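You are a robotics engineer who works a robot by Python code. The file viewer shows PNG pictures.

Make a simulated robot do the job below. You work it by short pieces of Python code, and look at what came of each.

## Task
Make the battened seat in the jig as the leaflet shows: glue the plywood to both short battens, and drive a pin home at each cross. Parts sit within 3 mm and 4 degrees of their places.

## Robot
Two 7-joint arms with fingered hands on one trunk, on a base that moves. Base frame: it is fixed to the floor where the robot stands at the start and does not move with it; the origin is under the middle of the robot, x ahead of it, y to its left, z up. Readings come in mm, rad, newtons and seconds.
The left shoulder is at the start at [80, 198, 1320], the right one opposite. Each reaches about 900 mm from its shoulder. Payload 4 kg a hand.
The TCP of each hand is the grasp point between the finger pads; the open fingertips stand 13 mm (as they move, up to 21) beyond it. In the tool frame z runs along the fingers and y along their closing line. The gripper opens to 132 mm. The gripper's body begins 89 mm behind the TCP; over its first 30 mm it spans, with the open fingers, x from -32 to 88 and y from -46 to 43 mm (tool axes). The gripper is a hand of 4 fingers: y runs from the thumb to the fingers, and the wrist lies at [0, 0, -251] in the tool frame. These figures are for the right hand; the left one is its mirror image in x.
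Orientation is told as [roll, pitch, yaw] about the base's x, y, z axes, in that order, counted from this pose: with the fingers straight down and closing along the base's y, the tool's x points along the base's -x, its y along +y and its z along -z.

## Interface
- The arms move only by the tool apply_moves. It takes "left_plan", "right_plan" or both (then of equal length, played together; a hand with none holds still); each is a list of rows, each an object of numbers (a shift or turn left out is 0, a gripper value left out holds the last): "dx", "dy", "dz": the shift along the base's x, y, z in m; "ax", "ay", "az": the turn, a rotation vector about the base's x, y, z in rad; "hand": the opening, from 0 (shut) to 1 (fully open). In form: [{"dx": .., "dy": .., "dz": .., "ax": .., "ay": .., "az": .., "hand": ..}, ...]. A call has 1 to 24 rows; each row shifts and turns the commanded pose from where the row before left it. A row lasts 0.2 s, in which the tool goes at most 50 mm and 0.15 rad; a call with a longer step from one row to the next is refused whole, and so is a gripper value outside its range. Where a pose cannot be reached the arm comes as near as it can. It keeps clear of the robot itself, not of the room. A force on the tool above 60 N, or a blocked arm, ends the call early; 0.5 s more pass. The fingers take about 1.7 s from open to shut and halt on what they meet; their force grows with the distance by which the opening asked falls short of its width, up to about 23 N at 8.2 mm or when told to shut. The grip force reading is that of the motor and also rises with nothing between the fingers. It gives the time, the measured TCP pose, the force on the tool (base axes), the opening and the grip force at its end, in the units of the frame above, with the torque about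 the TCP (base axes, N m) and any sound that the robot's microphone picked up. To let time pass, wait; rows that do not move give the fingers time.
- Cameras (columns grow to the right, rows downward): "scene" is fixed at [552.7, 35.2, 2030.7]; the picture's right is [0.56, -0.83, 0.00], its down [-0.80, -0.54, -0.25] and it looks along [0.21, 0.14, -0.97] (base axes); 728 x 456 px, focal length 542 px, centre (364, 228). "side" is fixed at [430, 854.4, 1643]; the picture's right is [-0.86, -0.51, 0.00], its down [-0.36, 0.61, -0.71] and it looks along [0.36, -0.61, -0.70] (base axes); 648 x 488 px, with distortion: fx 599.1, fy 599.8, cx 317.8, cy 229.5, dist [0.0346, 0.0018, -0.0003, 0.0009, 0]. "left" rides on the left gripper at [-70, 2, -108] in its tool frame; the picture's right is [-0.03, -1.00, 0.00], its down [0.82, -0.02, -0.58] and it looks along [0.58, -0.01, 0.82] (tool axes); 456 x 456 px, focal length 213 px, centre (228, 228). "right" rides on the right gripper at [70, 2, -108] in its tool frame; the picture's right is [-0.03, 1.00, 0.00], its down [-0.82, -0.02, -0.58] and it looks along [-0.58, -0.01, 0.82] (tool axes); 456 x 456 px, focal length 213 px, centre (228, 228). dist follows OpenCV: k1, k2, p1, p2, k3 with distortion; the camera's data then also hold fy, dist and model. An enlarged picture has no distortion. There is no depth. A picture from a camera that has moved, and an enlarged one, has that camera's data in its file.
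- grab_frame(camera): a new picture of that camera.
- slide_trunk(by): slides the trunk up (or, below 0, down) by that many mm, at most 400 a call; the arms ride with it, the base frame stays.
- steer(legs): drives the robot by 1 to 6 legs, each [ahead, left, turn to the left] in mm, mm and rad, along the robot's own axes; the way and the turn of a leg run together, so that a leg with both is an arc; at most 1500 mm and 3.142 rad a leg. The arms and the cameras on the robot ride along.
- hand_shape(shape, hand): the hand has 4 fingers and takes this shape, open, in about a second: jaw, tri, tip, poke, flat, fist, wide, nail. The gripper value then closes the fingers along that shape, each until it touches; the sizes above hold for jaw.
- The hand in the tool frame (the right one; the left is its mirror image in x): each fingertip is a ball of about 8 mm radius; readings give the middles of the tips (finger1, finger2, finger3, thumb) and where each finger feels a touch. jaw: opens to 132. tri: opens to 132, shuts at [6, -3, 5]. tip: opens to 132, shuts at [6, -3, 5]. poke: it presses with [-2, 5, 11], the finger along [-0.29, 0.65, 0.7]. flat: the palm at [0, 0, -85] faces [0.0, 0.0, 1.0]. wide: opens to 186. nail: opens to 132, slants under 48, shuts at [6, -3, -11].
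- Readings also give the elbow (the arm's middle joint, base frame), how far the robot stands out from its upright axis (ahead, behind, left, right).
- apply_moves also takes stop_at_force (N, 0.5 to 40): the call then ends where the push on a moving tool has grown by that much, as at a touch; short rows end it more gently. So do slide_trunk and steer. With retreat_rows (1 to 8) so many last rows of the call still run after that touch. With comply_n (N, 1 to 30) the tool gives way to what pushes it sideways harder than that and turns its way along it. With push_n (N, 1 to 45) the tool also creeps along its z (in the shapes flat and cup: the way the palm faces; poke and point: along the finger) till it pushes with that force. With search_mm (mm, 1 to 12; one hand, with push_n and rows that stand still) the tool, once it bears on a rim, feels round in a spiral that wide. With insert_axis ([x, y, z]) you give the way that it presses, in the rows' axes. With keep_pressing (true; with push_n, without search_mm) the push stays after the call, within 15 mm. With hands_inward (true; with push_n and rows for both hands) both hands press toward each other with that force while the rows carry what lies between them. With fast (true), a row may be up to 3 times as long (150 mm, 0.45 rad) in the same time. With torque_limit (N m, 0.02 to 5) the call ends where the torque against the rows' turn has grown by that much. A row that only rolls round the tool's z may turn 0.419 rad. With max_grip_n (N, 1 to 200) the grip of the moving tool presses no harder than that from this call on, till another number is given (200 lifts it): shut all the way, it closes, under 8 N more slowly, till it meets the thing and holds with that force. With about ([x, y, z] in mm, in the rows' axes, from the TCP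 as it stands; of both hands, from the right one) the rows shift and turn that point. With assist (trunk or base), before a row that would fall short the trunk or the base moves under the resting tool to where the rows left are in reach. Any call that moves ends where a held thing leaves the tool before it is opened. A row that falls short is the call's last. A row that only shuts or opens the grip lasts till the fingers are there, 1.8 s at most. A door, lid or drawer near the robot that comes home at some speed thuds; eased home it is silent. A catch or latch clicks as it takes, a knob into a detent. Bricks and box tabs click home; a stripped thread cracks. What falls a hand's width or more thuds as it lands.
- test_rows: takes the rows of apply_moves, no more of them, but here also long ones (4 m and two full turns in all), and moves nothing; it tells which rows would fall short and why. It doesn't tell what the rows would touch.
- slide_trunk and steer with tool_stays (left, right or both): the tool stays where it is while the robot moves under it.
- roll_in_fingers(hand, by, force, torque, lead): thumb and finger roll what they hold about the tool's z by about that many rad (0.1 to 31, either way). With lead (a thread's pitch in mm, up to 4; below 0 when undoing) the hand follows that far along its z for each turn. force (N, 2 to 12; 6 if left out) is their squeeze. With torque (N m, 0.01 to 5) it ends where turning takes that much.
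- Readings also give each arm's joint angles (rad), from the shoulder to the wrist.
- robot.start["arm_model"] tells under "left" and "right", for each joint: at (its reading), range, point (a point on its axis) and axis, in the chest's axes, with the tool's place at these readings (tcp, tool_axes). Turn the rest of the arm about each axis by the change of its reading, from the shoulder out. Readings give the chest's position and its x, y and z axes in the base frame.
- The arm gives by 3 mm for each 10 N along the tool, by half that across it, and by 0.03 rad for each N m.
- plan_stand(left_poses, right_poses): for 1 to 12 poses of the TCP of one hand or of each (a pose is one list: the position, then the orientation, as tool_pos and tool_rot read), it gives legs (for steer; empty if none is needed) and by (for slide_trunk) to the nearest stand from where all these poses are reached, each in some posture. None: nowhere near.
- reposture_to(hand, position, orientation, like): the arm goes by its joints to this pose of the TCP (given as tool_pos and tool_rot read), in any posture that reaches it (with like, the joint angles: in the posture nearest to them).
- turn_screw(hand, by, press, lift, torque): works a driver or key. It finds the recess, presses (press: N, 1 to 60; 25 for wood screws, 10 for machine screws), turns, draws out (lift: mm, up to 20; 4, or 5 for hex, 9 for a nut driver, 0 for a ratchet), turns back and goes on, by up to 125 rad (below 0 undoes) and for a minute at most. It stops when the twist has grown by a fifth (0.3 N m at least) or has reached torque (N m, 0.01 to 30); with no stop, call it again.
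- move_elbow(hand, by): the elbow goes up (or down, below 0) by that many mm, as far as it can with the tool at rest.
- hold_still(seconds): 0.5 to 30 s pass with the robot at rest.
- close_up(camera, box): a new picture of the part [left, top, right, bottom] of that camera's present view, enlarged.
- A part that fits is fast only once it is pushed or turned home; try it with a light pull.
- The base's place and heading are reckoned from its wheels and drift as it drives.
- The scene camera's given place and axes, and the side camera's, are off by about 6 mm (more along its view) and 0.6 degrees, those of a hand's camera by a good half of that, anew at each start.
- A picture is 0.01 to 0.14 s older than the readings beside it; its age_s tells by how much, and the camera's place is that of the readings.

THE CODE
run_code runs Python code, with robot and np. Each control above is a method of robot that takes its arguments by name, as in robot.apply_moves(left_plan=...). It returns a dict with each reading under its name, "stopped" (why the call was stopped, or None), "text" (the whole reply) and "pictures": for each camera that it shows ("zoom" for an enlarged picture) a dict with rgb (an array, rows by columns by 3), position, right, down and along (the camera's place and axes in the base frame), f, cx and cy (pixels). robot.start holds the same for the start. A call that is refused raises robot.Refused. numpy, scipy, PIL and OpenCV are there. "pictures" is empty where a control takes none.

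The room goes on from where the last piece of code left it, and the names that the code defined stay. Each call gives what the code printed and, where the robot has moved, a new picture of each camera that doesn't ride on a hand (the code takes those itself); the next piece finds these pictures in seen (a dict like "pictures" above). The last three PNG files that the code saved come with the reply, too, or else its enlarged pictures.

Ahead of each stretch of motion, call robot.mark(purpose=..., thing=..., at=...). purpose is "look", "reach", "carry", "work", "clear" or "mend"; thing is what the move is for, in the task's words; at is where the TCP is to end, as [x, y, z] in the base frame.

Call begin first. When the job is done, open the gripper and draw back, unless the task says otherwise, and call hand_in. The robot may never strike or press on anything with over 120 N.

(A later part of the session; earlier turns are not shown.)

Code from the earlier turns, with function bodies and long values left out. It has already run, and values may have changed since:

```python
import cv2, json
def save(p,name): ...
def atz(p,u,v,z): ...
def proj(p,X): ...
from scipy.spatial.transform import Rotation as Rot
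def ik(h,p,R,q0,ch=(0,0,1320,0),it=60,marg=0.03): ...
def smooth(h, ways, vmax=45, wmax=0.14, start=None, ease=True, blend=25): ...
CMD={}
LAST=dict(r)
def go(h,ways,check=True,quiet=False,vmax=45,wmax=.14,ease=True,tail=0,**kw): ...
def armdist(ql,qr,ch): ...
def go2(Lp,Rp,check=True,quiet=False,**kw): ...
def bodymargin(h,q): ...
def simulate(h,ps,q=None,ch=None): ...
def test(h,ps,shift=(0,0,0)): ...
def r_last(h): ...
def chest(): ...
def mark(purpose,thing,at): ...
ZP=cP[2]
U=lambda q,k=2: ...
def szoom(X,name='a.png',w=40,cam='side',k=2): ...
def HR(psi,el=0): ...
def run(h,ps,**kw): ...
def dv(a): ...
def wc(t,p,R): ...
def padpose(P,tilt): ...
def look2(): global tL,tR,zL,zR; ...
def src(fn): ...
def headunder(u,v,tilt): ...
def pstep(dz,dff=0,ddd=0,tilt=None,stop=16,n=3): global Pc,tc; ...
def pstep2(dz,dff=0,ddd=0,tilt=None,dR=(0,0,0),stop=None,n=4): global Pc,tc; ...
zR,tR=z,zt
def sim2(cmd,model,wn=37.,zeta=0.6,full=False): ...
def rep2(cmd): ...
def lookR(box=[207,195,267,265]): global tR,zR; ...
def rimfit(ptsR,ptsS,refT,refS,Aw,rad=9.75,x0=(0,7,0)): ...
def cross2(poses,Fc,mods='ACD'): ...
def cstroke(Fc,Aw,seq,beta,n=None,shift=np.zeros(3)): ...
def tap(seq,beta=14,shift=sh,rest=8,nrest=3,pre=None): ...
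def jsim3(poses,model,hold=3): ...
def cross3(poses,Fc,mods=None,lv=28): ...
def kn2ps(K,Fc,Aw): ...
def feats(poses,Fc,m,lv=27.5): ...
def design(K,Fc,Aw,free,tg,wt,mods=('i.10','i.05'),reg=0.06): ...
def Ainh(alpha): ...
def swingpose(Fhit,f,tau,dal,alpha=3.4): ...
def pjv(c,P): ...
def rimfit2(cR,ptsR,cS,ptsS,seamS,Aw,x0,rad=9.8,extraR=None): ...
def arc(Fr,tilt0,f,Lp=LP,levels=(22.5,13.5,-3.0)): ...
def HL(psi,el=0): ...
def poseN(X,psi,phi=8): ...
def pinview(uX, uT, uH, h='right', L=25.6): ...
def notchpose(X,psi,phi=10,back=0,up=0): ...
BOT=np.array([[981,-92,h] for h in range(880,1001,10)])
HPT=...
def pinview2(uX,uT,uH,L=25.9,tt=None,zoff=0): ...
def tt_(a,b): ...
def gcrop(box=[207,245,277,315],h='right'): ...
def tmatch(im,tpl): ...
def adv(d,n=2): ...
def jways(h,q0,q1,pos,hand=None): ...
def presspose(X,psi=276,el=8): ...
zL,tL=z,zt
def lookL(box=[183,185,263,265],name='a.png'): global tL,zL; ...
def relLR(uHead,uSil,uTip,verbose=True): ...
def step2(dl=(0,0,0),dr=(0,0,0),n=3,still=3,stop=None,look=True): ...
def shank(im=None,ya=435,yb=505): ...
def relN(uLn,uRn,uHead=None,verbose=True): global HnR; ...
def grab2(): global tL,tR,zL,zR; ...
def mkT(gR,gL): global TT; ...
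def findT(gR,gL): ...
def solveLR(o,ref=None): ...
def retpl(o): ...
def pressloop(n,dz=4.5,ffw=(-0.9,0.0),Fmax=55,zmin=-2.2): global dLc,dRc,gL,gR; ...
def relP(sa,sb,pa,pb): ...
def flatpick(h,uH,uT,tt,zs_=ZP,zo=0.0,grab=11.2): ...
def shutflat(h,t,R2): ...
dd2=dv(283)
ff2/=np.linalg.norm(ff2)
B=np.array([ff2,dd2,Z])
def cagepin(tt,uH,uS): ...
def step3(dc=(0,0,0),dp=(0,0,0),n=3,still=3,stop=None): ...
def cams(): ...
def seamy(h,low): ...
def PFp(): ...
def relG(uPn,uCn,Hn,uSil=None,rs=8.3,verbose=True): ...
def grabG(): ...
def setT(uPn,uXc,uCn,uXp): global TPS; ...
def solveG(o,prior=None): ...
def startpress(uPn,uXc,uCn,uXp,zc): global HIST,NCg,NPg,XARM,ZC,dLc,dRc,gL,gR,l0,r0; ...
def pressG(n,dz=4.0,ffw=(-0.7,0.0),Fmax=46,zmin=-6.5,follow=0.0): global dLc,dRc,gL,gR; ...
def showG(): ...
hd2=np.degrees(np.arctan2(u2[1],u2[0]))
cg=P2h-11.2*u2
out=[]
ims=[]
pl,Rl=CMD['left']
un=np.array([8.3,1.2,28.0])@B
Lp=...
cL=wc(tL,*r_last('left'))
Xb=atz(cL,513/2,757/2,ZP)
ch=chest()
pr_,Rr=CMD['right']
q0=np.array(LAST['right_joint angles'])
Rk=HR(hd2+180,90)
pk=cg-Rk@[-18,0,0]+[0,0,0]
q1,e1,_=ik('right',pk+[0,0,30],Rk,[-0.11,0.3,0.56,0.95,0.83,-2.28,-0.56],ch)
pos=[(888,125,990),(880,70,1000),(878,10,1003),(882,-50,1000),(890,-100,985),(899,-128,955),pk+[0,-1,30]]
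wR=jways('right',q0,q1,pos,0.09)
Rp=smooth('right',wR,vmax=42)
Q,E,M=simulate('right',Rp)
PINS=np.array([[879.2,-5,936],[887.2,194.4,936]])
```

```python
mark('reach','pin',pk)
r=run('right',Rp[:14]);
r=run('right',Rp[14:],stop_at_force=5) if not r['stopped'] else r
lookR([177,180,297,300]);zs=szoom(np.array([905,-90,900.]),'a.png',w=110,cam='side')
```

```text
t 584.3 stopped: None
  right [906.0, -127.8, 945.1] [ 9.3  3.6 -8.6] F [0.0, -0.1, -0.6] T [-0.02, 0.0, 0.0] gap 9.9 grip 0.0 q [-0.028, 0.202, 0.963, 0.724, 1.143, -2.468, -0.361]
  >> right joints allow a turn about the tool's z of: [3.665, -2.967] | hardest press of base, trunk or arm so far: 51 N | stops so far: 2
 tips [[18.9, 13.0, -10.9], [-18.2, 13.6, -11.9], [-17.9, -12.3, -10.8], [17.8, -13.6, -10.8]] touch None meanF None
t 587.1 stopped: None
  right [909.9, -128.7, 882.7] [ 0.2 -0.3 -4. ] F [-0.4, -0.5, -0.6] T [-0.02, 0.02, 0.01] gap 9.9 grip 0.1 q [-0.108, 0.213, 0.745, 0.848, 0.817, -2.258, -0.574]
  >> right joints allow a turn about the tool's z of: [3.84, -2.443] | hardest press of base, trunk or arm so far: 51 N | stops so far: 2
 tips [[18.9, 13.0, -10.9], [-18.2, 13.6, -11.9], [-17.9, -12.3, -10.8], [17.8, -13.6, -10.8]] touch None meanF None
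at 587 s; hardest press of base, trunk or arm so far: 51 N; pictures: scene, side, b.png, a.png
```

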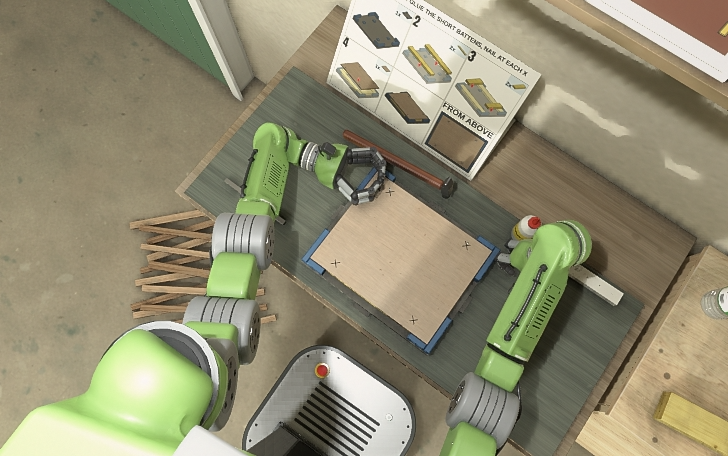

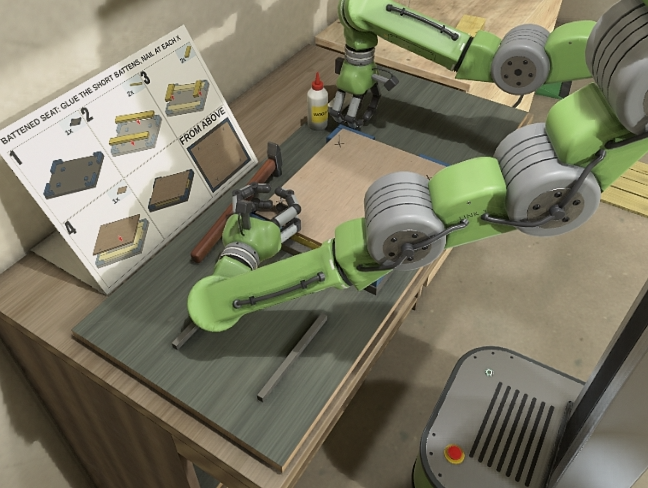

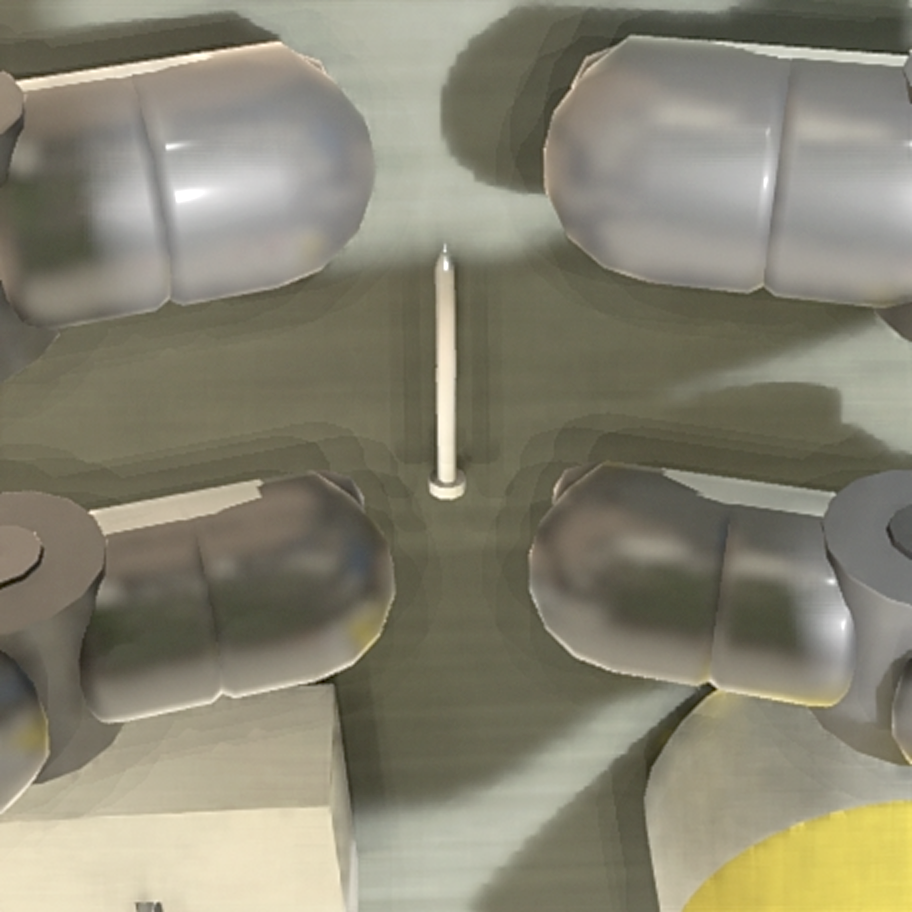

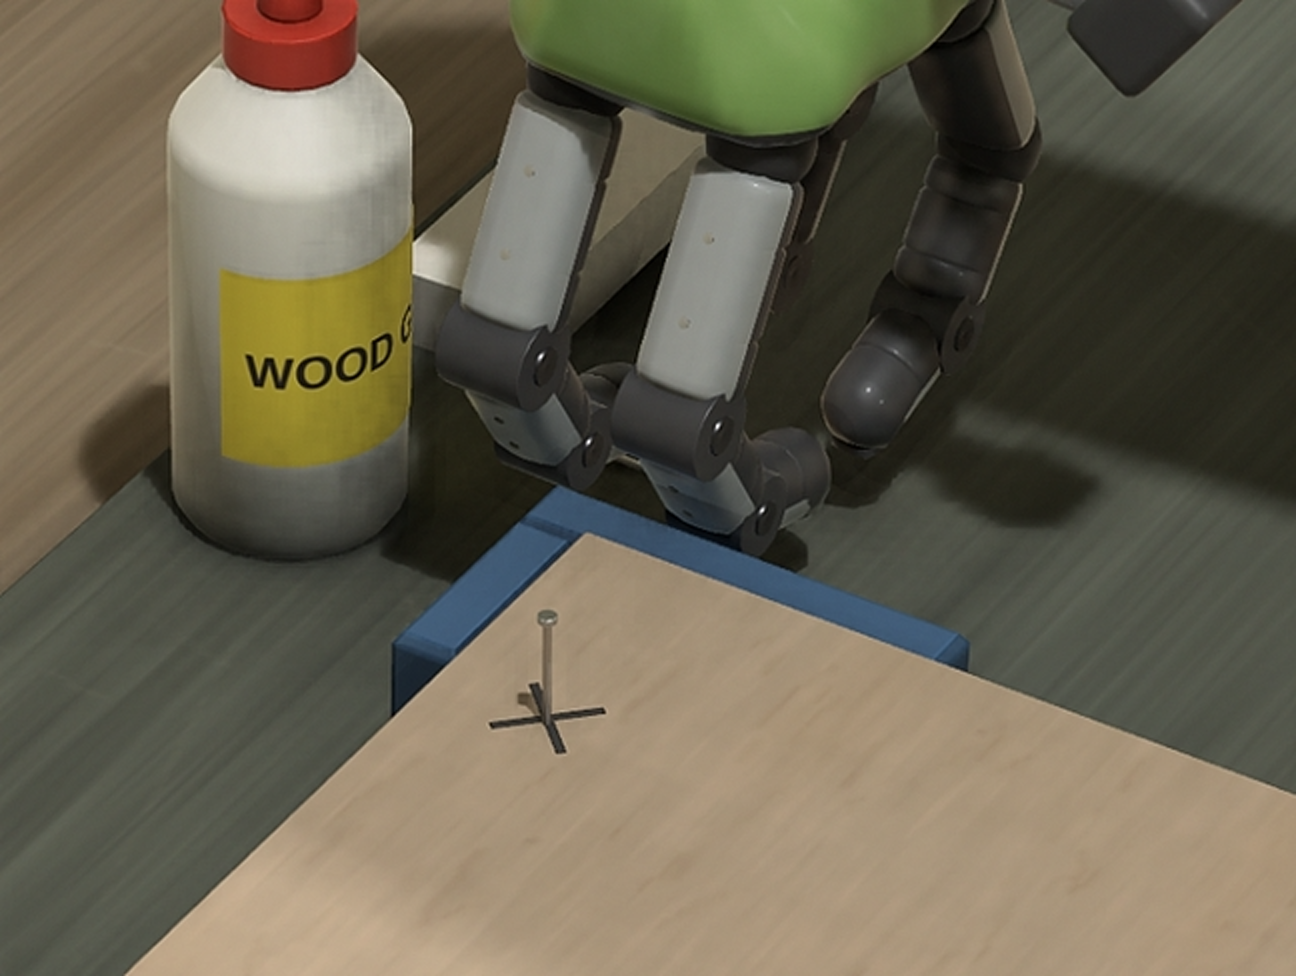

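```python
p,R=CMD['right'];
for zo in(-1,0,1,2):
    pr=r_last('right')[0]+[0,0,zo];c=wc(tR,pr,r_last('right')[1])
    Hn=R.T@(atz(c,448/2,491/2,870.5+1.7)-pr);Tn=R.T@(atz(c,445/2,243/2,870.5+0.3)-pr);print(zo,Hn.round(1),Tn.round(1),np.linalg.norm(Hn-Tn).round(1))
zo=1.0;pr=r_last('right')[0]+[0,0,zo];c=wc(tR,pr,r_last('right')[1])
Hn=R.T@(atz(c,448/2,491/2,870.5+1.7)-pr);Tn=R.T@(atz(c,445/2,243/2,870.5+0.3)-pr);L_=np.linalg.norm(Hn-Tn)
mid=Hn+(Tn-Hn)*11.5/L_;dl_=np.array([mid[0]+18,mid[1]-0.6,0]);ang=np.arctan2((Tn-Hn)[1],(Tn-Hn)[0]);print(dl_.round(2),np.degrees(ang))
cg_=p+R@(dl_+[-18,0,0]);R2=R@Rot.from_rotvec([0,0,ang]).as_matrix();t_=cg_-R2@[-18,0,0];t_[2]=p[2]-(pr[2]-(870.5+0.3));print(t_,p)
assert np.linalg.norm(dl_)<8
mark('reach','pin',t_)
shutflat('right',t_,R2)
lookR([197,205,277,295])
```

```text
-1 [-26.4  -0.2   9.5] [-0.6  0.  10.9] 25.8
0 [-27.2  -0.2  10.5] [-1.3  0.1 11.9] 26.0
1 [-28.1  -0.2  11.5] [-1.9  0.1 12.9] 26.3
2 [-28.9  -0.2  12.5] [-2.5  0.1 13.9] 26.5
[ 1.4  -0.69  0.  ] 0.6060262302944961
[ 902.51525635 -130.59775911  871.6       ] [ 903.94180226 -130.18791182  884.5       ]
t 590.9 stopped: None
  right [908.0, -128.6, 867.0] [ 0.1 -0.3 -4.4] F [0.1, 0.5, 1.0] T [-0.03, -0.04, -0.04] gap 0.0 grip 5.1 q [-0.11, 0.213, 0.709, 0.853, 0.78, -2.203, -0.6]
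  >> right joints allow a turn about the tool's z of: [3.84, -2.443] | hardest press of base, trunk or arm so far: 51 N | stops so far: 2
870.3 [[18.4, 6.3, -10.9], [-18.3, 5.3, -11.1], [-18.2, -4.8, -10.4], [17.9, -5.5, -11.2]] [None, [-18.1, 0.4, -4.0], [-17.5, 0.0, -4.2], None]
at 591 s; hardest press of base, trunk or arm so far: 51 N; pictures: scene, side, b.png
```

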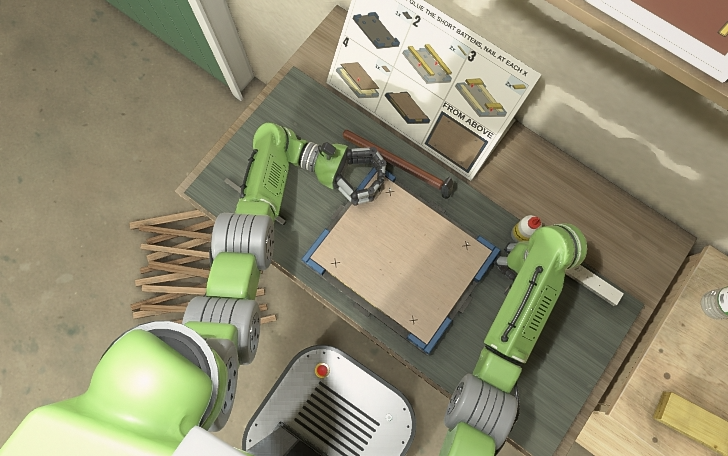

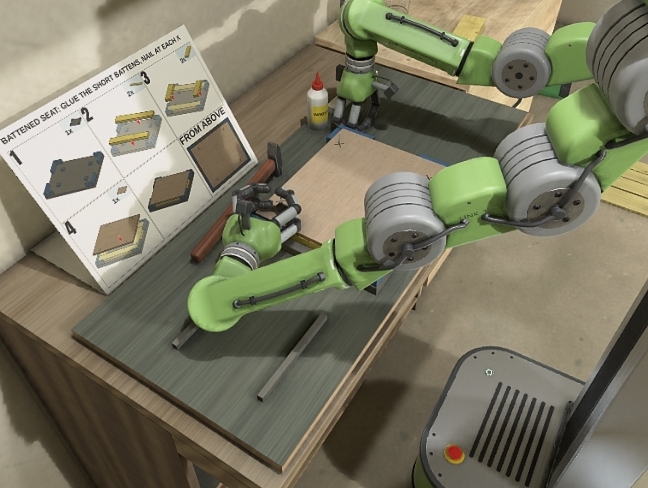

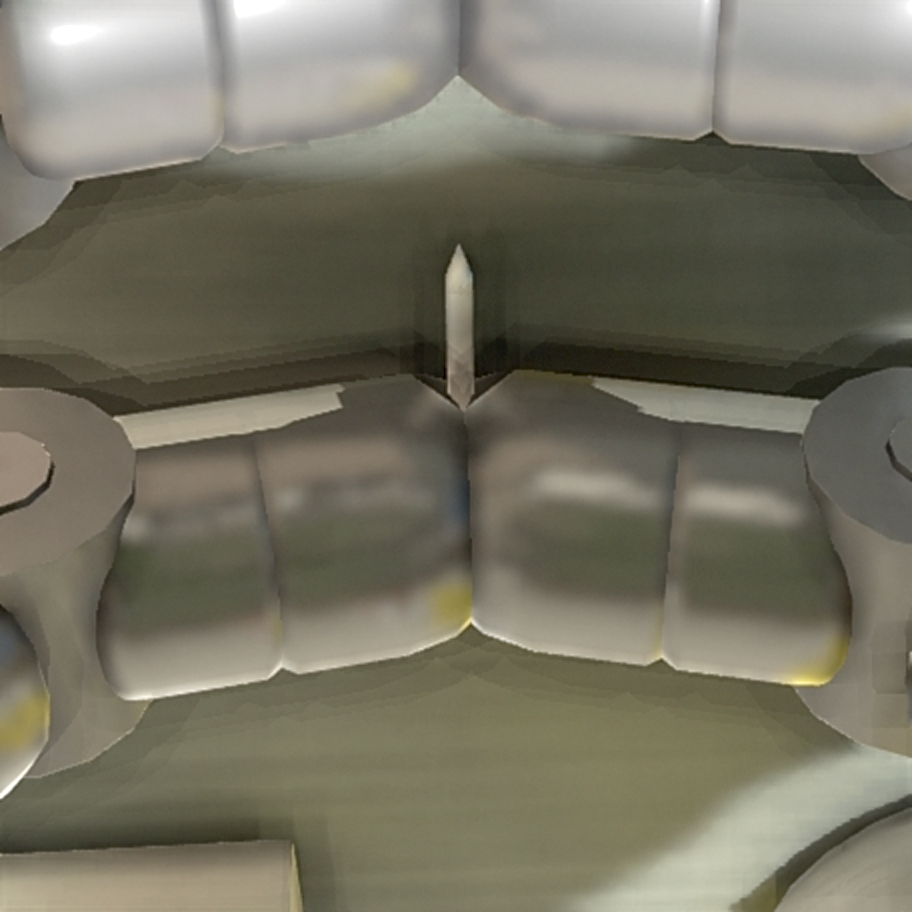

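```python
pr_,Rr=CMD['right'];ch=chest();q0=np.array(LAST['right_joint angles']);ql=np.array(LAST['left_joint angles'])
RvR=HR(120,90);pd=np.array([765,95,911.0])
q1,e1,_=ik('right',pd+[0,0,10],RvR,[-0.6,0.19,0.78,0.93,0.96,-2.46,0.5],ch);print(q1.round(2),e1,bodymargin('right',q1))
pos=[(880,-122,945),(845,-85,968),(815,-35,972),(790,20,966),(772,70,948),pd+[0,0,10]]
wR=[(pr_+[0,0,10],Rr,0.0,7),(pr_+[-3,0,45],Rr,0.0,25)]+jways('right',q0,q1,pos,0.0);wR[-1]=(pd+[0,0,7],RvR,0.0,22)
Rp=smooth('right',wR,vmax=42);Q,E,M=simulate('right',Rp);print(len(Rp),Q[-1].round(2),E.max().round(1),M.min().round(),'armdist',min(armdist(ql,q,ch) for q in Q))
for (p,R,_),q in list(zip(Rp,Q)):
    W=p+HPT@R.T;print(p.round(),'low',W[:,2].min().round(),'ymax',W[:14,1].max().round(),'bottle',np.linalg.norm(W[:,None]-BOT[None],axis=2).min().round(),'pins',np.linalg.norm(W[:,None]-PINS[None],axis=2).min().round())
print(test('right',Rp)['text'][:100])
```

```text
[-0.66 -0.02  1.01  0.93  0.97 -2.48  1.12] 0.0017165614968532778 101.66018756051908
13 [-0.66 -0.1   1.27  0.64  0.83 -2.28  0.98] 0.0 77.0 armdist 233.6495426508419
[ 905. -131.  871.] low 882.0 ymax -88.0 bottle 48.0 pins 86.0
[ 905. -131.  880.] low 890.0 ymax -88.0 bottle 49.0 pins 84.0
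[ 903. -131.  900.] low 911.0 ymax -88.0 bottle 50.0 pins 84.0
[ 893. -127.  925.] low 936.0 ymax -83.0 bottle 61.0 pins 86.0
[ 873. -114.  949.] low 960.0 ymax -69.0 bottle 81.0 pins 87.0
[849. -88. 964.] low 975.0 ymax -43.0 bottle 106.0 pins 79.0
[828. -56. 970.] low 981.0 ymax -11.0 bottle 135.0 pins 67.0
[809. -21. 970.] low 981.0 ymax 23.0 bottle 164.0 pins 65.0
[793.  14. 966.] low 977.0 ymax 58.0 bottle 194.0 pins 77.0
[779.  50. 955.] low 966.0 ymax 92.0 bottle 221.0 pins 97.0
[770.  75. 941.] low 952.0 ymax 115.0 bottle 239.0 pins 114.0
[767.  89. 926.] low 937.0 ymax 126.0 bottle 247.0 pins 121.0
[765.  95. 918.] low 929.0 ymax 132.0 bottle 251.0 pins 117.0
every row is in reach
right fingertips at the last pose, as now bent (base frame): [[764.0, 117.0, 9
at 591 s; hardest press of base, trunk or arm so far: 51 N; pictures: scene, side
```

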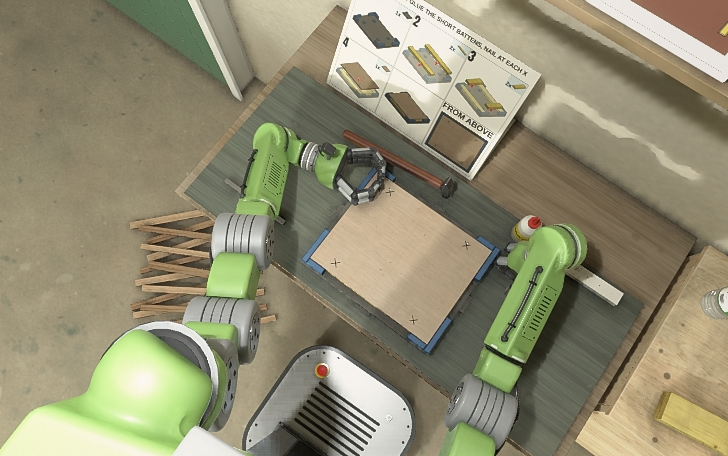

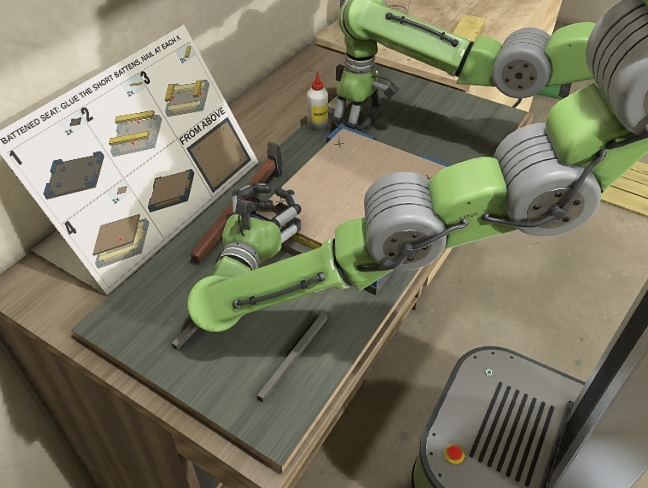

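```python
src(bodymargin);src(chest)
chB=(ch[0]+np.array([-195,7,0]),ch[1]) if isinstance(ch,tuple) else None
pd=np.array([778,95,911.0])
for hd in(260,300,340):
    R=HL(hd,90);q,e1,e2=ik('left',pd+[20,-35,0],R,[0.0,0.4,0.6,0.8,0.8,-2.2,0.9],chB);print(hd,q.round(2),round(e1,1))
```

```text
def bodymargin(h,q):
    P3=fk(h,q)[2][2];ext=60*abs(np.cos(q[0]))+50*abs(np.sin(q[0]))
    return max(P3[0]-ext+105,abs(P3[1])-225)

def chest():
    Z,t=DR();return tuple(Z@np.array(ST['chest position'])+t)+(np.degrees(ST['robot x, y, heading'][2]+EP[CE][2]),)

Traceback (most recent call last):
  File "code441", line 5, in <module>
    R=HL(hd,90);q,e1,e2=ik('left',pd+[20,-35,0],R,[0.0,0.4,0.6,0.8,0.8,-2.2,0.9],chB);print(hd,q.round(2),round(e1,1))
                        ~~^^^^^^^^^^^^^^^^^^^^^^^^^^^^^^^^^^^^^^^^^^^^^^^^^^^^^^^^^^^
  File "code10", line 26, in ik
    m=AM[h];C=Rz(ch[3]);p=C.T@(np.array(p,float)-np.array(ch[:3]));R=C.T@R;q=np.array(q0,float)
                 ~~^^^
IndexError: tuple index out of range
at 591 s; hardest press of base, trunk or arm so far: 51 N; pictures: none, as the robot has not moved
```

```python
chB=(ch[0]-195,ch[1]+7,ch[2],ch[3]);print(ch)
ok=True
for hd in(260,300,340):
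    R=HL(hd,90);q,e1,e2=ik('left',pd+[20,-35,0],R,[0.0,0.4,0.6,0.8,0.8,-2.2,0.9],chB);print(hd,q.round(2),round(e1,1));ok&=e1<1
assert ok
q1,e1,_=ik('right',pd+[0,0,10],RvR,[-0.6,0.19,0.78,0.93,0.96,-2.46,0.5],ch)
pos=[(884,-122,945),(850,-85,968),(822,-35,972),(800,20,966),(784,70,948),pd+[0,0,10]]
wR=[(pr_+[0,0,10],Rr,0.0,7),(pr_+[-3,0,45],Rr,0.0,25)]+jways('right',q0,q1,pos,0.0);wR[-1]=(pd+[0,0,7],RvR,0.0,22)
Rp=smooth('right',wR,vmax=42);Q,E,M=simulate('right',Rp);print(len(Rp),Q[-1].round(2),E.max().round(1),M.min().round())
mark('carry','pin',pd)
r=run('right',Rp,max_grip_n=11)
r=run('right',[(pd+[0,0,7-1.5*k],RvR,0.0) for k in range(1,7)],stop_at_force=1.5)
lookR([197,205,277,285])
```

```text
(np.float64(329.5167462789935), np.float64(7.722608332997751), np.float64(1330.8000000000002), np.float64(0.5484916414220121))
260 [-0.26  0.93  0.19  0.46  0.63 -1.94  0.71] 0.0
300 [-0.26  0.92  0.25  0.39  0.62 -1.91  1.39] 0.0
340 [-0.26  0.92  0.3   0.33  0.6  -1.88  2.07] 0.0
13 [-0.65 -0.04  1.23  0.62  0.82 -2.27  0.96] 0.0 84.0
t 594.0 stopped: None
  right [780.2, 97.6, 916.7] [ -0.1  -0.1 -59.9] F [-0.1, -0.3, -0.2] T [0.0, 0.0, 0.01] gap 0.0 grip 5.1 q [-0.649, -0.059, 1.271, 0.581, 0.805, -2.244, 0.934]
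  >> right joints allow a turn about the tool's z of: [2.094, -4.363] | hardest press of base, trunk or arm so far: 51 N | stops so far: 2
 tips [[18.4, 6.3, -10.9], [-18.3, 5.3, -11.1], [-18.2, -4.8, -10.4], [17.9, -5.5, -11.2]] touch [None, [-19.0, -0.2, -3.0], [-19.0, 1.1, -3.6], None] meanF None
t 595.7 stopped: stopped in row 6 (right hand): the force on the tool changed by as much as was asked; the commanded pose now lies on the row's line, as far along as the tool got
  right [781.6, 98.2, 911.2] [  0.1  -0.1 -59.8] F [-0.4, 0.2, 0.3] T [-0.02, -0.01, 0.01] gap 0.0 grip 4.9 q [-0.649, -0.058, 1.258, 0.583, 0.794, -2.229, 0.923]
  >> right joints allow a turn about the tool's z of: [2.094, -4.363] | hardest press of base, trunk or arm so far: 51 N | stops so far: 2 | stopped in row 6 (right hand): the force on the tool changed by as much as was asked; the commanded pose now lies on the row's line, as far along as the tool got
 tips [[18.4, 6.3, -10.9], [-18.3, 4.0, -10.8], [-18.2, -4.8, -10.4], [17.9, -5.5, -11.2]] touch [None, [-17.6, 0.0, -3.8], [-17.7, -1.0, -3.1], None] meanF None
at 596 s; hardest press of base, trunk or arm so far: 51 N; pictures: scene, side, b.png
```

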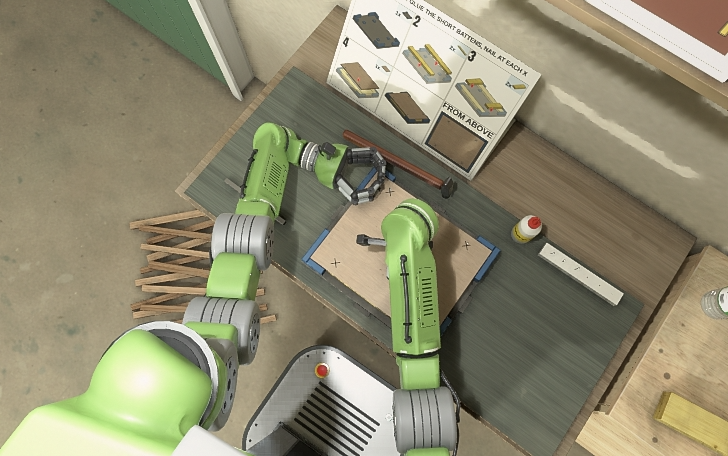

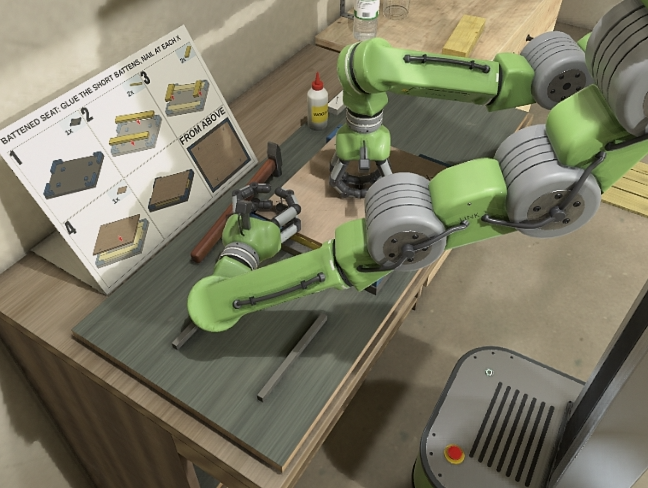

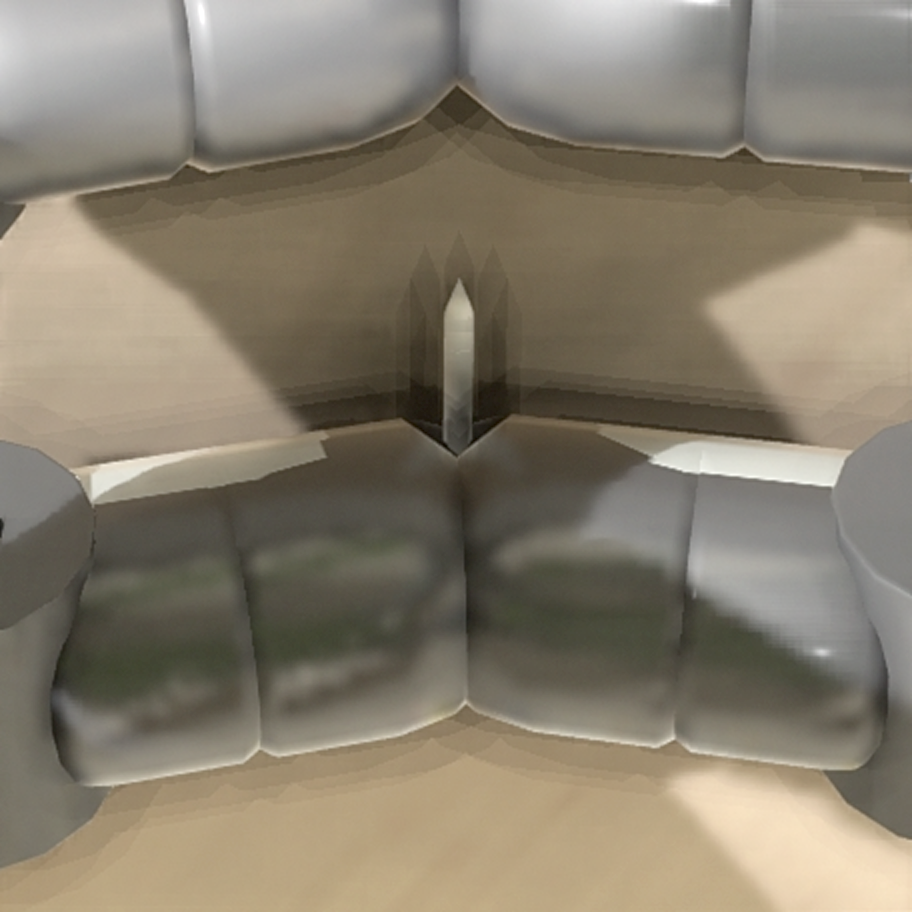

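```python
pr_,Rr=CMD['right'];ch=chest();q0=np.array(LAST['right_joint angles']);print(pr_)
Rk=HR(20,6.5);tgtN2=np.array([983.9,-223.7,911.5]);offB=np.array([4.5,1.0,-1.5]);pre_=tgtN2-offB-20*dv(20)+[0,0,2.5]
q1,e1,_=ik('right',pre_,Rk,[0.3,0.3,0.8,1.0,2.0,-1.0,0.2],ch);print(q1.round(2),e1)
for sd in([0.143,0,0.7,0.6,2.15,-1.77,0.24],[0.5,-0.3,0.9,1.2,2.0,-1.2,0.2]):
    print(np.round(ik('right',pre_,Rk,sd,ch)[0],2))
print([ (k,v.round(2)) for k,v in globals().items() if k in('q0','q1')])
Qh=[x for x in globals().get('QLOG',[])][:1];print(Qh)
```

```text
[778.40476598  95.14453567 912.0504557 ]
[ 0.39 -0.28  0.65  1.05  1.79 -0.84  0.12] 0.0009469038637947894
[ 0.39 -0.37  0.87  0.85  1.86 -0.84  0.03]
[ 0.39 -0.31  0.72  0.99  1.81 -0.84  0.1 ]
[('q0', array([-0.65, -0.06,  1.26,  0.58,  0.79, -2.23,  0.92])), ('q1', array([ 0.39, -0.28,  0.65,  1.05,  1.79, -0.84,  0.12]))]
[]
at 596 s; hardest press of base, trunk or arm so far: 51 N; pictures: none, as the robot has not moved
```

```python
q1=ik('right',pre_,Rk,[0.143,0,0.7,0.6,2.15,-1.77,0.24],ch)[0]
rel=[(pr_,Rr,0.04),(pr_,Rr,0.07),(pr_+[0,0,3],Rr,0.07),(pr_+[0,0,10],Rr,0.07)]
pos=[(786,70,955),(800,15,985),(820,-45,998),(845,-100,998),(875,-150,990),(905,-195,972),(930,-228,945),pre_-14*dv(20)+[0,0,7]]
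wR=jways('right',q0,q1,pos,0.09);wR[-1]=(pos[-1],Rk,0.09);wR.append((pre_,Rk,0.09,15))
Rp=rel+smooth('right',wR,vmax=42,start=rel[-1][:2]);Rp=[(p,R,max(h,0.07) if i>3 else h) for i,(p,R,h) in enumerate(Rp)]
Q,E,M=simulate('right',Rp);print(len(Rp),Q[-1].round(2),E.max().round(1),M.min().round())
for (p,R,h_),q in list(zip(Rp,Q))[3:]:
    W=p+HPT@R.T;print(p.round(),round(h_,2),'low',W[:,2].min().round(),'bottle',np.linalg.norm(W[:,None]-BOT[None],axis=2).min().round(),'pins',np.linalg.norm(W[:,None]-PINS[None],axis=2).min().round(),'wrist',(p-251*R[:,2]).round())
```

```text
23 [ 0.39 -0.4   0.99  0.73  1.9  -0.85 -0.03] 0.0 39.0
[778.  95. 922.] 0.07 low 933.0 bottle 243.0 pins 107.0 wrist [ 778.   95. 1173.]
[780.  89. 931.] 0.07 low 940.0 bottle 231.0 pins 112.0 wrist [ 785.   74. 1181.]
[784.  75. 948.] 0.07 low 955.0 bottle 209.0 pins 100.0 wrist [ 798.   30. 1194.]
[790.  53. 964.] 0.09 low 969.0 bottle 184.0 pins 84.0 wrist [ 808.  -22. 1203.]
[798.  25. 979.] 0.09 low 982.0 bottle 161.0 pins 74.0 wrist [ 814.  -79. 1207.]
[807.  -5. 989.] 0.09 low 989.0 bottle 142.0 pins 75.0 wrist [ 817. -135. 1203.]
[817. -35. 996.] 0.09 low 993.0 bottle 124.0 pins 87.0 wrist [ 816. -189. 1194.]
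[828. -62. 998.] 0.09 low 993.0 bottle 115.0 pins 105.0 wrist [ 812. -236. 1179.]
[840. -89. 998.] 0.09 low 990.0 bottle 115.0 pins 123.0 wrist [ 805. -277. 1160.]
[ 853. -114.  996.] 0.09 low 986.0 bottle 113.0 pins 137.0 wrist [ 796. -311. 1140.]
[ 867. -137.  992.] 0.09 low 980.0 bottle 111.0 pins 153.0 wrist [ 786. -339. 1117.]
[ 881. -159.  986.] 0.09 low 973.0 bottle 116.0 pins 165.0 wrist [ 776. -360. 1094.]
[ 894. -179.  978.] 0.09 low 963.0 bottle 127.0 pins 177.0 wrist [ 764. -374. 1069.]
[ 907. -198.  969.] 0.09 low 953.0 bottle 134.0 pins 190.0 wrist [ 753. -381. 1044.]
[ 918. -213.  958.] 0.09 low 941.0 bottle 140.0 pins 200.0 wrist [ 741. -380. 1019.]
[ 929. -226.  946.] 0.09 low 929.0 bottle 142.0 pins 210.0 wrist [ 732. -373.  995.]
[ 937. -231.  936.] 0.09 low 919.0 bottle 140.0 pins 211.0 wrist [ 722. -355.  975.]
[ 944. -235.  926.] 0.09 low 910.0 bottle 137.0 pins 208.0 wrist [ 715. -332.  958.]
[ 955. -234.  919.] 0.09 low 902.0 bottle 131.0 pins 205.0 wrist [ 720. -319.  947.]
[ 961. -232.  916.] 0.09 low 899.0 bottle 127.0 pins 203.0 wrist [ 726. -317.  944.]
at 596 s; hardest press of base, trunk or arm so far: 51 N; pictures: none, as the robot has not moved
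```

```python
pos=[(792,72,955),(815,25,985),(840,-25,998),(865,-72,998),(888,-120,990),(912,-168,972),(934,-215,945),pre_-14*dv(20)+[0,0,7]]
wR=jways('right',q0,q1,pos,0.09);wR[-1]=(pos[-1],Rk,0.09);wR.append((pre_,Rk,0.09,15))
Rp=rel+smooth('right',wR,vmax=42,start=rel[-1][:2]);Rp=[(p,R,max(h,0.07) if i>3 else h) for i,(p,R,h) in enumerate(Rp)]
Q,E,M=simulate('right',Rp);print(len(Rp),Q[-1].round(2),E.max().round(1),M.round())
bo=[np.linalg.norm((p+HPT@R.T)[:,None]-BOT[None],axis=2).min() for p,R,_ in Rp];pi_=[np.linalg.norm((p+HPT@R.T)[:,None]-PINS[None],axis=2).min() for p,R,_ in Rp];wy=[(p-251*R[:,2])[1] for p,R,_ in Rp]
print(min(bo),min(pi_),min(wy));print(test('right',Rp)['text'][:60])
if M.min()>45 and min(bo)>60 and min(pi_)>40 and min(wy)>-372:
    mark('clear','pin',rel[-1][0]);r=run('right',Rp[:4]);lookR([197,185,277,265]);zR_lay,tR_lay,pose_lay=zR,tR,r_last('right');save(U(zR),'c.png')
    mark('reach','pin',pre_);r=run('right',Rp[4:])
    lookR([197,165,277,255]);zs=szoom(np.array([974.5,-226.2,895.5]),'a.png',w=50,cam='side')
```

```text
23 [ 0.39 -0.39  0.96  0.76  1.89 -0.85 -0.02] 0.0 [98. 98. 98. 98. 94. 88. 81. 77. 75. 76. 71. 65. 60. 56. 53. 52. 51. 49. 49. 44. 40. 44. 48.]
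86.04179333769372 65.167815545043 -360.2816029723639
every row is in reach
right fingertips at the last pose, as
at 596 s; hardest press of base, trunk or arm so far: 51 N; pictures: scene, side
```

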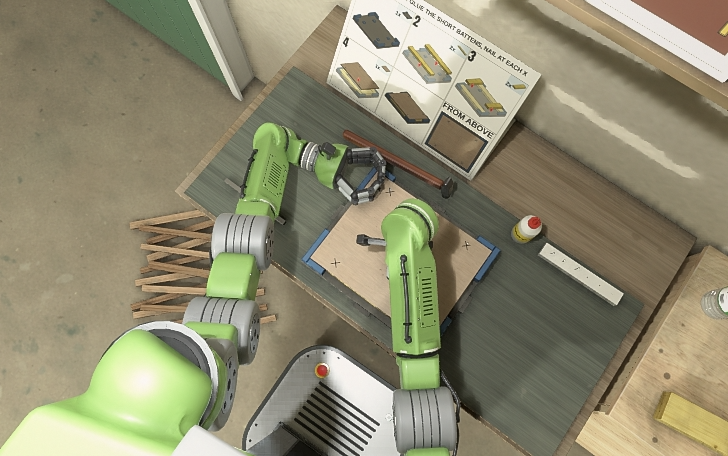

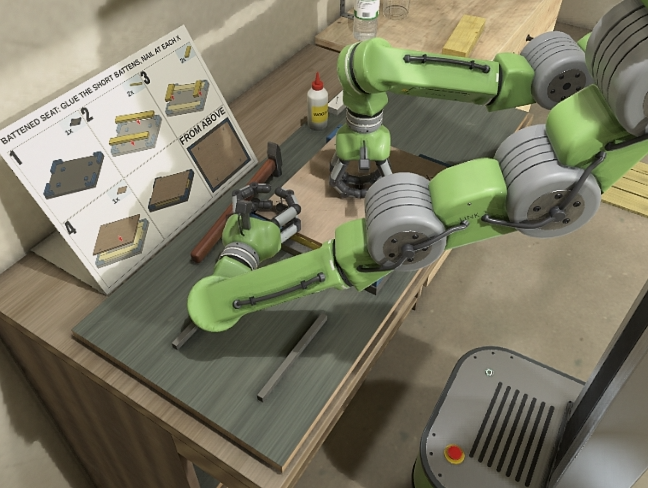

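```python
mark('clear','pin',rel[-1][0]);r=run('right',Rp[:4]);lookR([197,185,277,265]);zR_lay,tR_lay,pose_lay=zR,tR,r_last('right');save(U(zR),'c.png')
mark('reach','pin',pre_);r=run('right',Rp[4:])
lookR([197,165,277,255]);zs=szoom(np.array([974.5,-226.2,895.5]),'a.png',w=50,cam='side')
```

```text
t 597.7 stopped: None
  right [780.4, 99.4, 920.2] [  0.1   0.  -59.8] F [0.2, -0.3, -0.5] T [0.02, -0.03, 0.01] gap 9.2 grip 0.2 q [-0.651, -0.061, 1.288, 0.572, 0.812, -2.257, 0.941]
  >> right joints allow a turn about the tool's z of: [2.094, -4.363] | hardest press of base, trunk or arm so far: 51 N | stops so far: 2
 tips [[17.3, 12.0, -11.0], [-18.9, 13.1, -10.7], [-18.4, -12.9, -10.8], [18.0, -13.3, -11.2]] touch None meanF None
t 602.5 stopped: None
  right [962.7, -228.9, 914.6] [  -1.3   83.7 -161.2] F [-0.5, -0.5, 0.2] T [0.0, 0.0, -0.04] gap 12.1 grip 0.0 q [0.389, -0.403, 0.956, 0.78, 1.897, -0.853, -0.009]
  >> right joints allow a turn about the tool's z of: [3.316, -3.142] | hardest press of base, trunk or arm so far: 51 N | stops so far: 2
 tips [[17.8, 13.4, -11.2], [-17.6, 13.6, -11.3], [-16.8, -14.8, -11.2], [18.1, -13.4, -11.0]] touch None meanF None
at 603 s; hardest press of base, trunk or arm so far: 51 N; pictures: scene, side, c.png, b.png, a.png
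```

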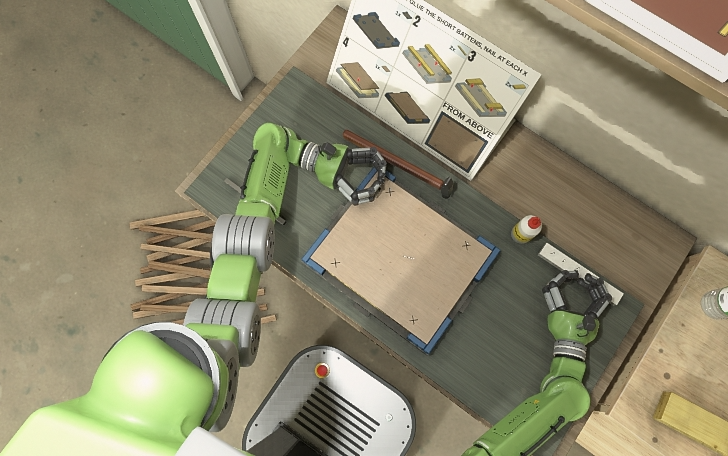

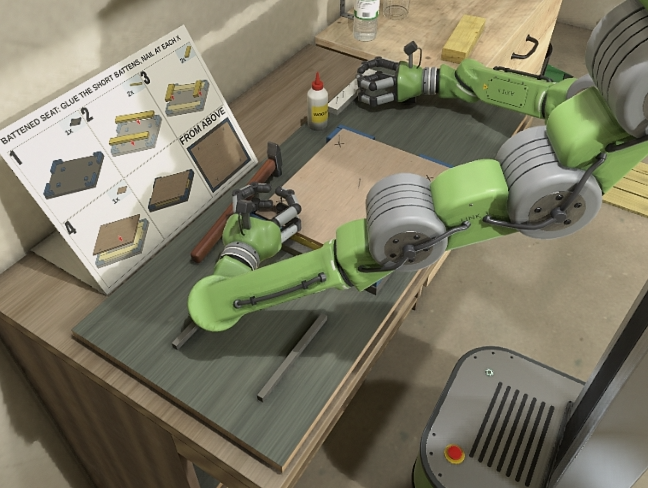

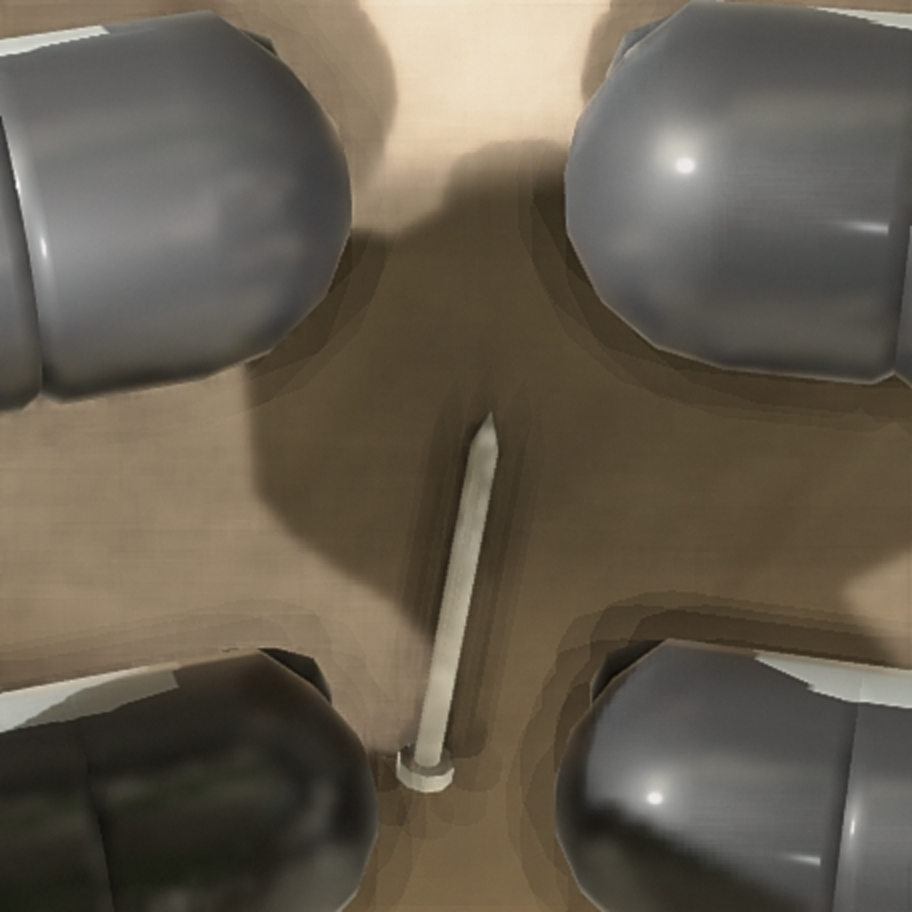

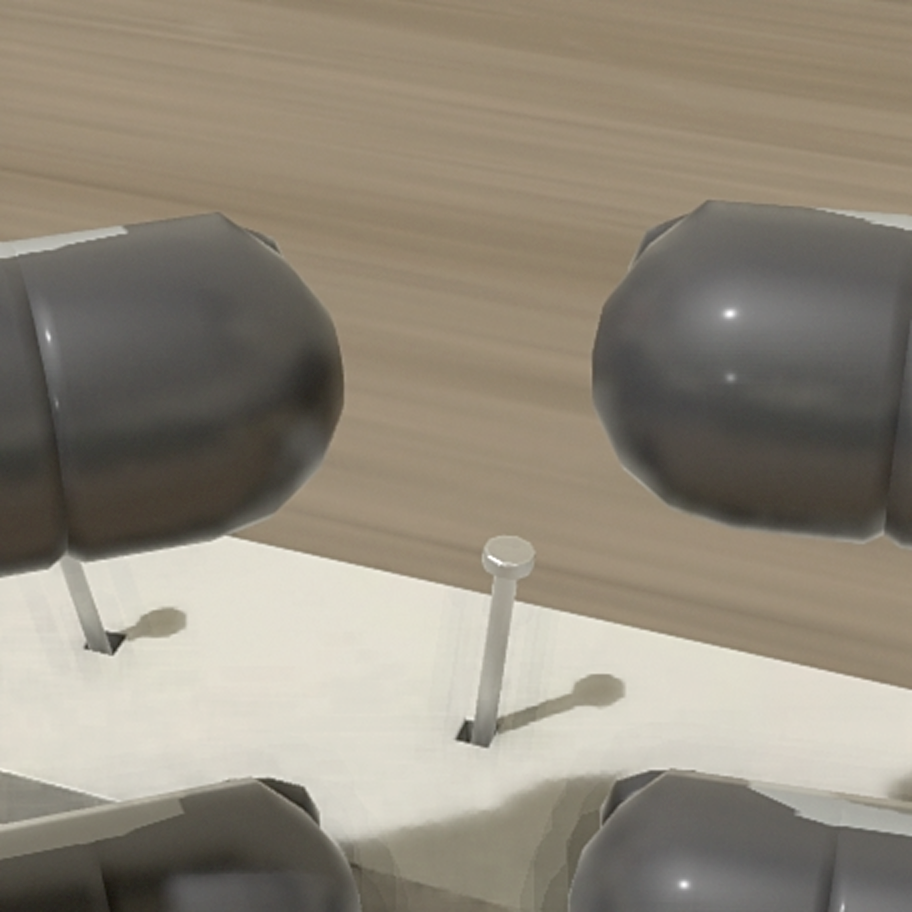

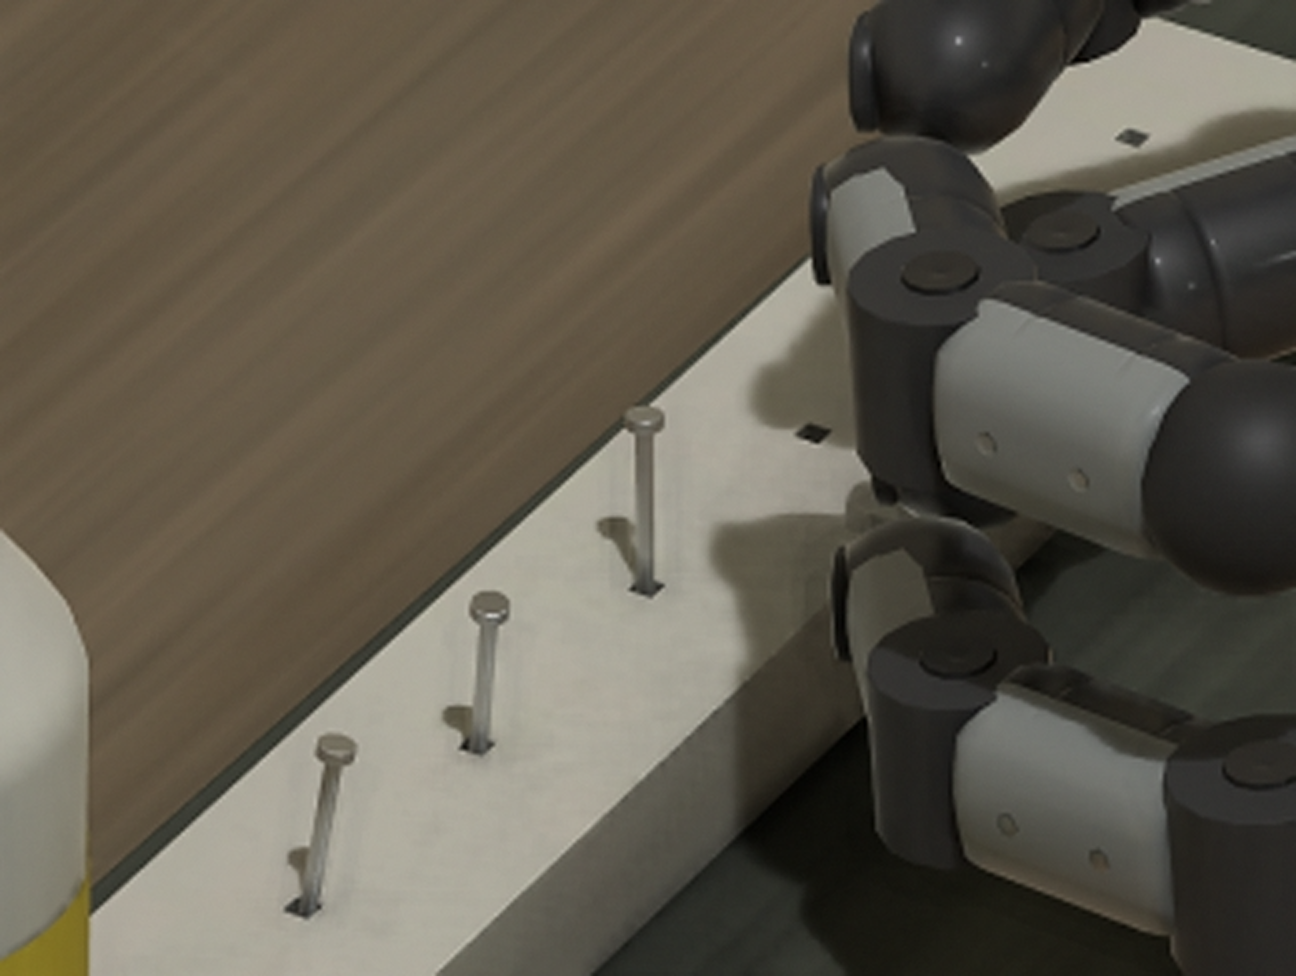

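```python
prr,Rr=r_last('right')
for zo in(-1.5,0,1.5,3):
    c=wc(tR,prr+[0,0,zo],Rr);a=atz(c,478/2,733/2,885.5);b=atz(c,104/2,642/2,885.5);hh=atz(c,509/2,550/2,901.3)
    print(zo,a.round(1),np.linalg.norm(a-b).round(2),(Rr.T@(a-prr-[0,0,zo])).round(1),'head-hole',(hh-a).round(1))
print('by earlier pick: move',(tgtN2-prr).round(1),'in tool',(Rr.T@(tgtN2-prr)).round(1))
```

```text
-1.5 [ 974.6 -229.4  885.5] 29.97 [-25.9   2.5  17.2] head-hole [ 1.9 -1.6 15.8]
0 [ 976.1 -228.9  885.5] 30.39 [-27.2   2.6  18.9] head-hole [ 2.2 -1.5 15.8]
1.5 [ 977.6 -228.4  885.5] 30.81 [-28.5   2.6  20.6] head-hole [ 2.5 -1.5 15.8]
3 [ 979.  -227.9  885.5] 31.22 [-29.8   2.7  22.3] head-hole [ 2.8 -1.4 15.8]
by earlier pick: move [23.5  8.3 -3.1] in tool [-0.4  0.3 25.1]
at 603 s; hardest press of base, trunk or arm so far: 51 N; pictures: none, as the robot has not moved
```

```python
pr_,Rk=CMD['right'];tr=pr_+Rk@np.array([-0.3,3.0,21.5])
mark('reach','pin',tr)
r=go('right',[(tr-4*dv(20)+[0,0,0.8],Rk,0.09,8),(tr,Rk,0.09,4)],tail=1,check=False)
lookR([207,215,267,285]);zs=szoom(np.array([974.5,-226.2,895.5]),'a.png',w=40,cam='side')
```

```text
t 603.8 stopped: None
  right [984.3, -224.9, 911.9] [  -1.    83.8 -160.8] F [0.2, -0.6, -0.2] T [-0.02, -0.01, 0.01] gap 12.1 grip 0.1 q [0.358, -0.312, 0.906, 0.733, 1.908, -0.819, -0.035]
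  >> right joints allow a turn about the tool's z of: [3.316, -3.142] | hardest press of base, trunk or arm so far: 51 N | stops so far: 2
  cmd [ 981.7 -227.1  912.8] read-cmd [ 0.3 -0.9 -0.9] cam-cmd [-2.2  0.3 -1.4] [ 0.18 -0.07  0.28] meanF None
at 604 s; hardest press of base, trunk or arm so far: 51 N; pictures: scene, side, b.png, a.png
```

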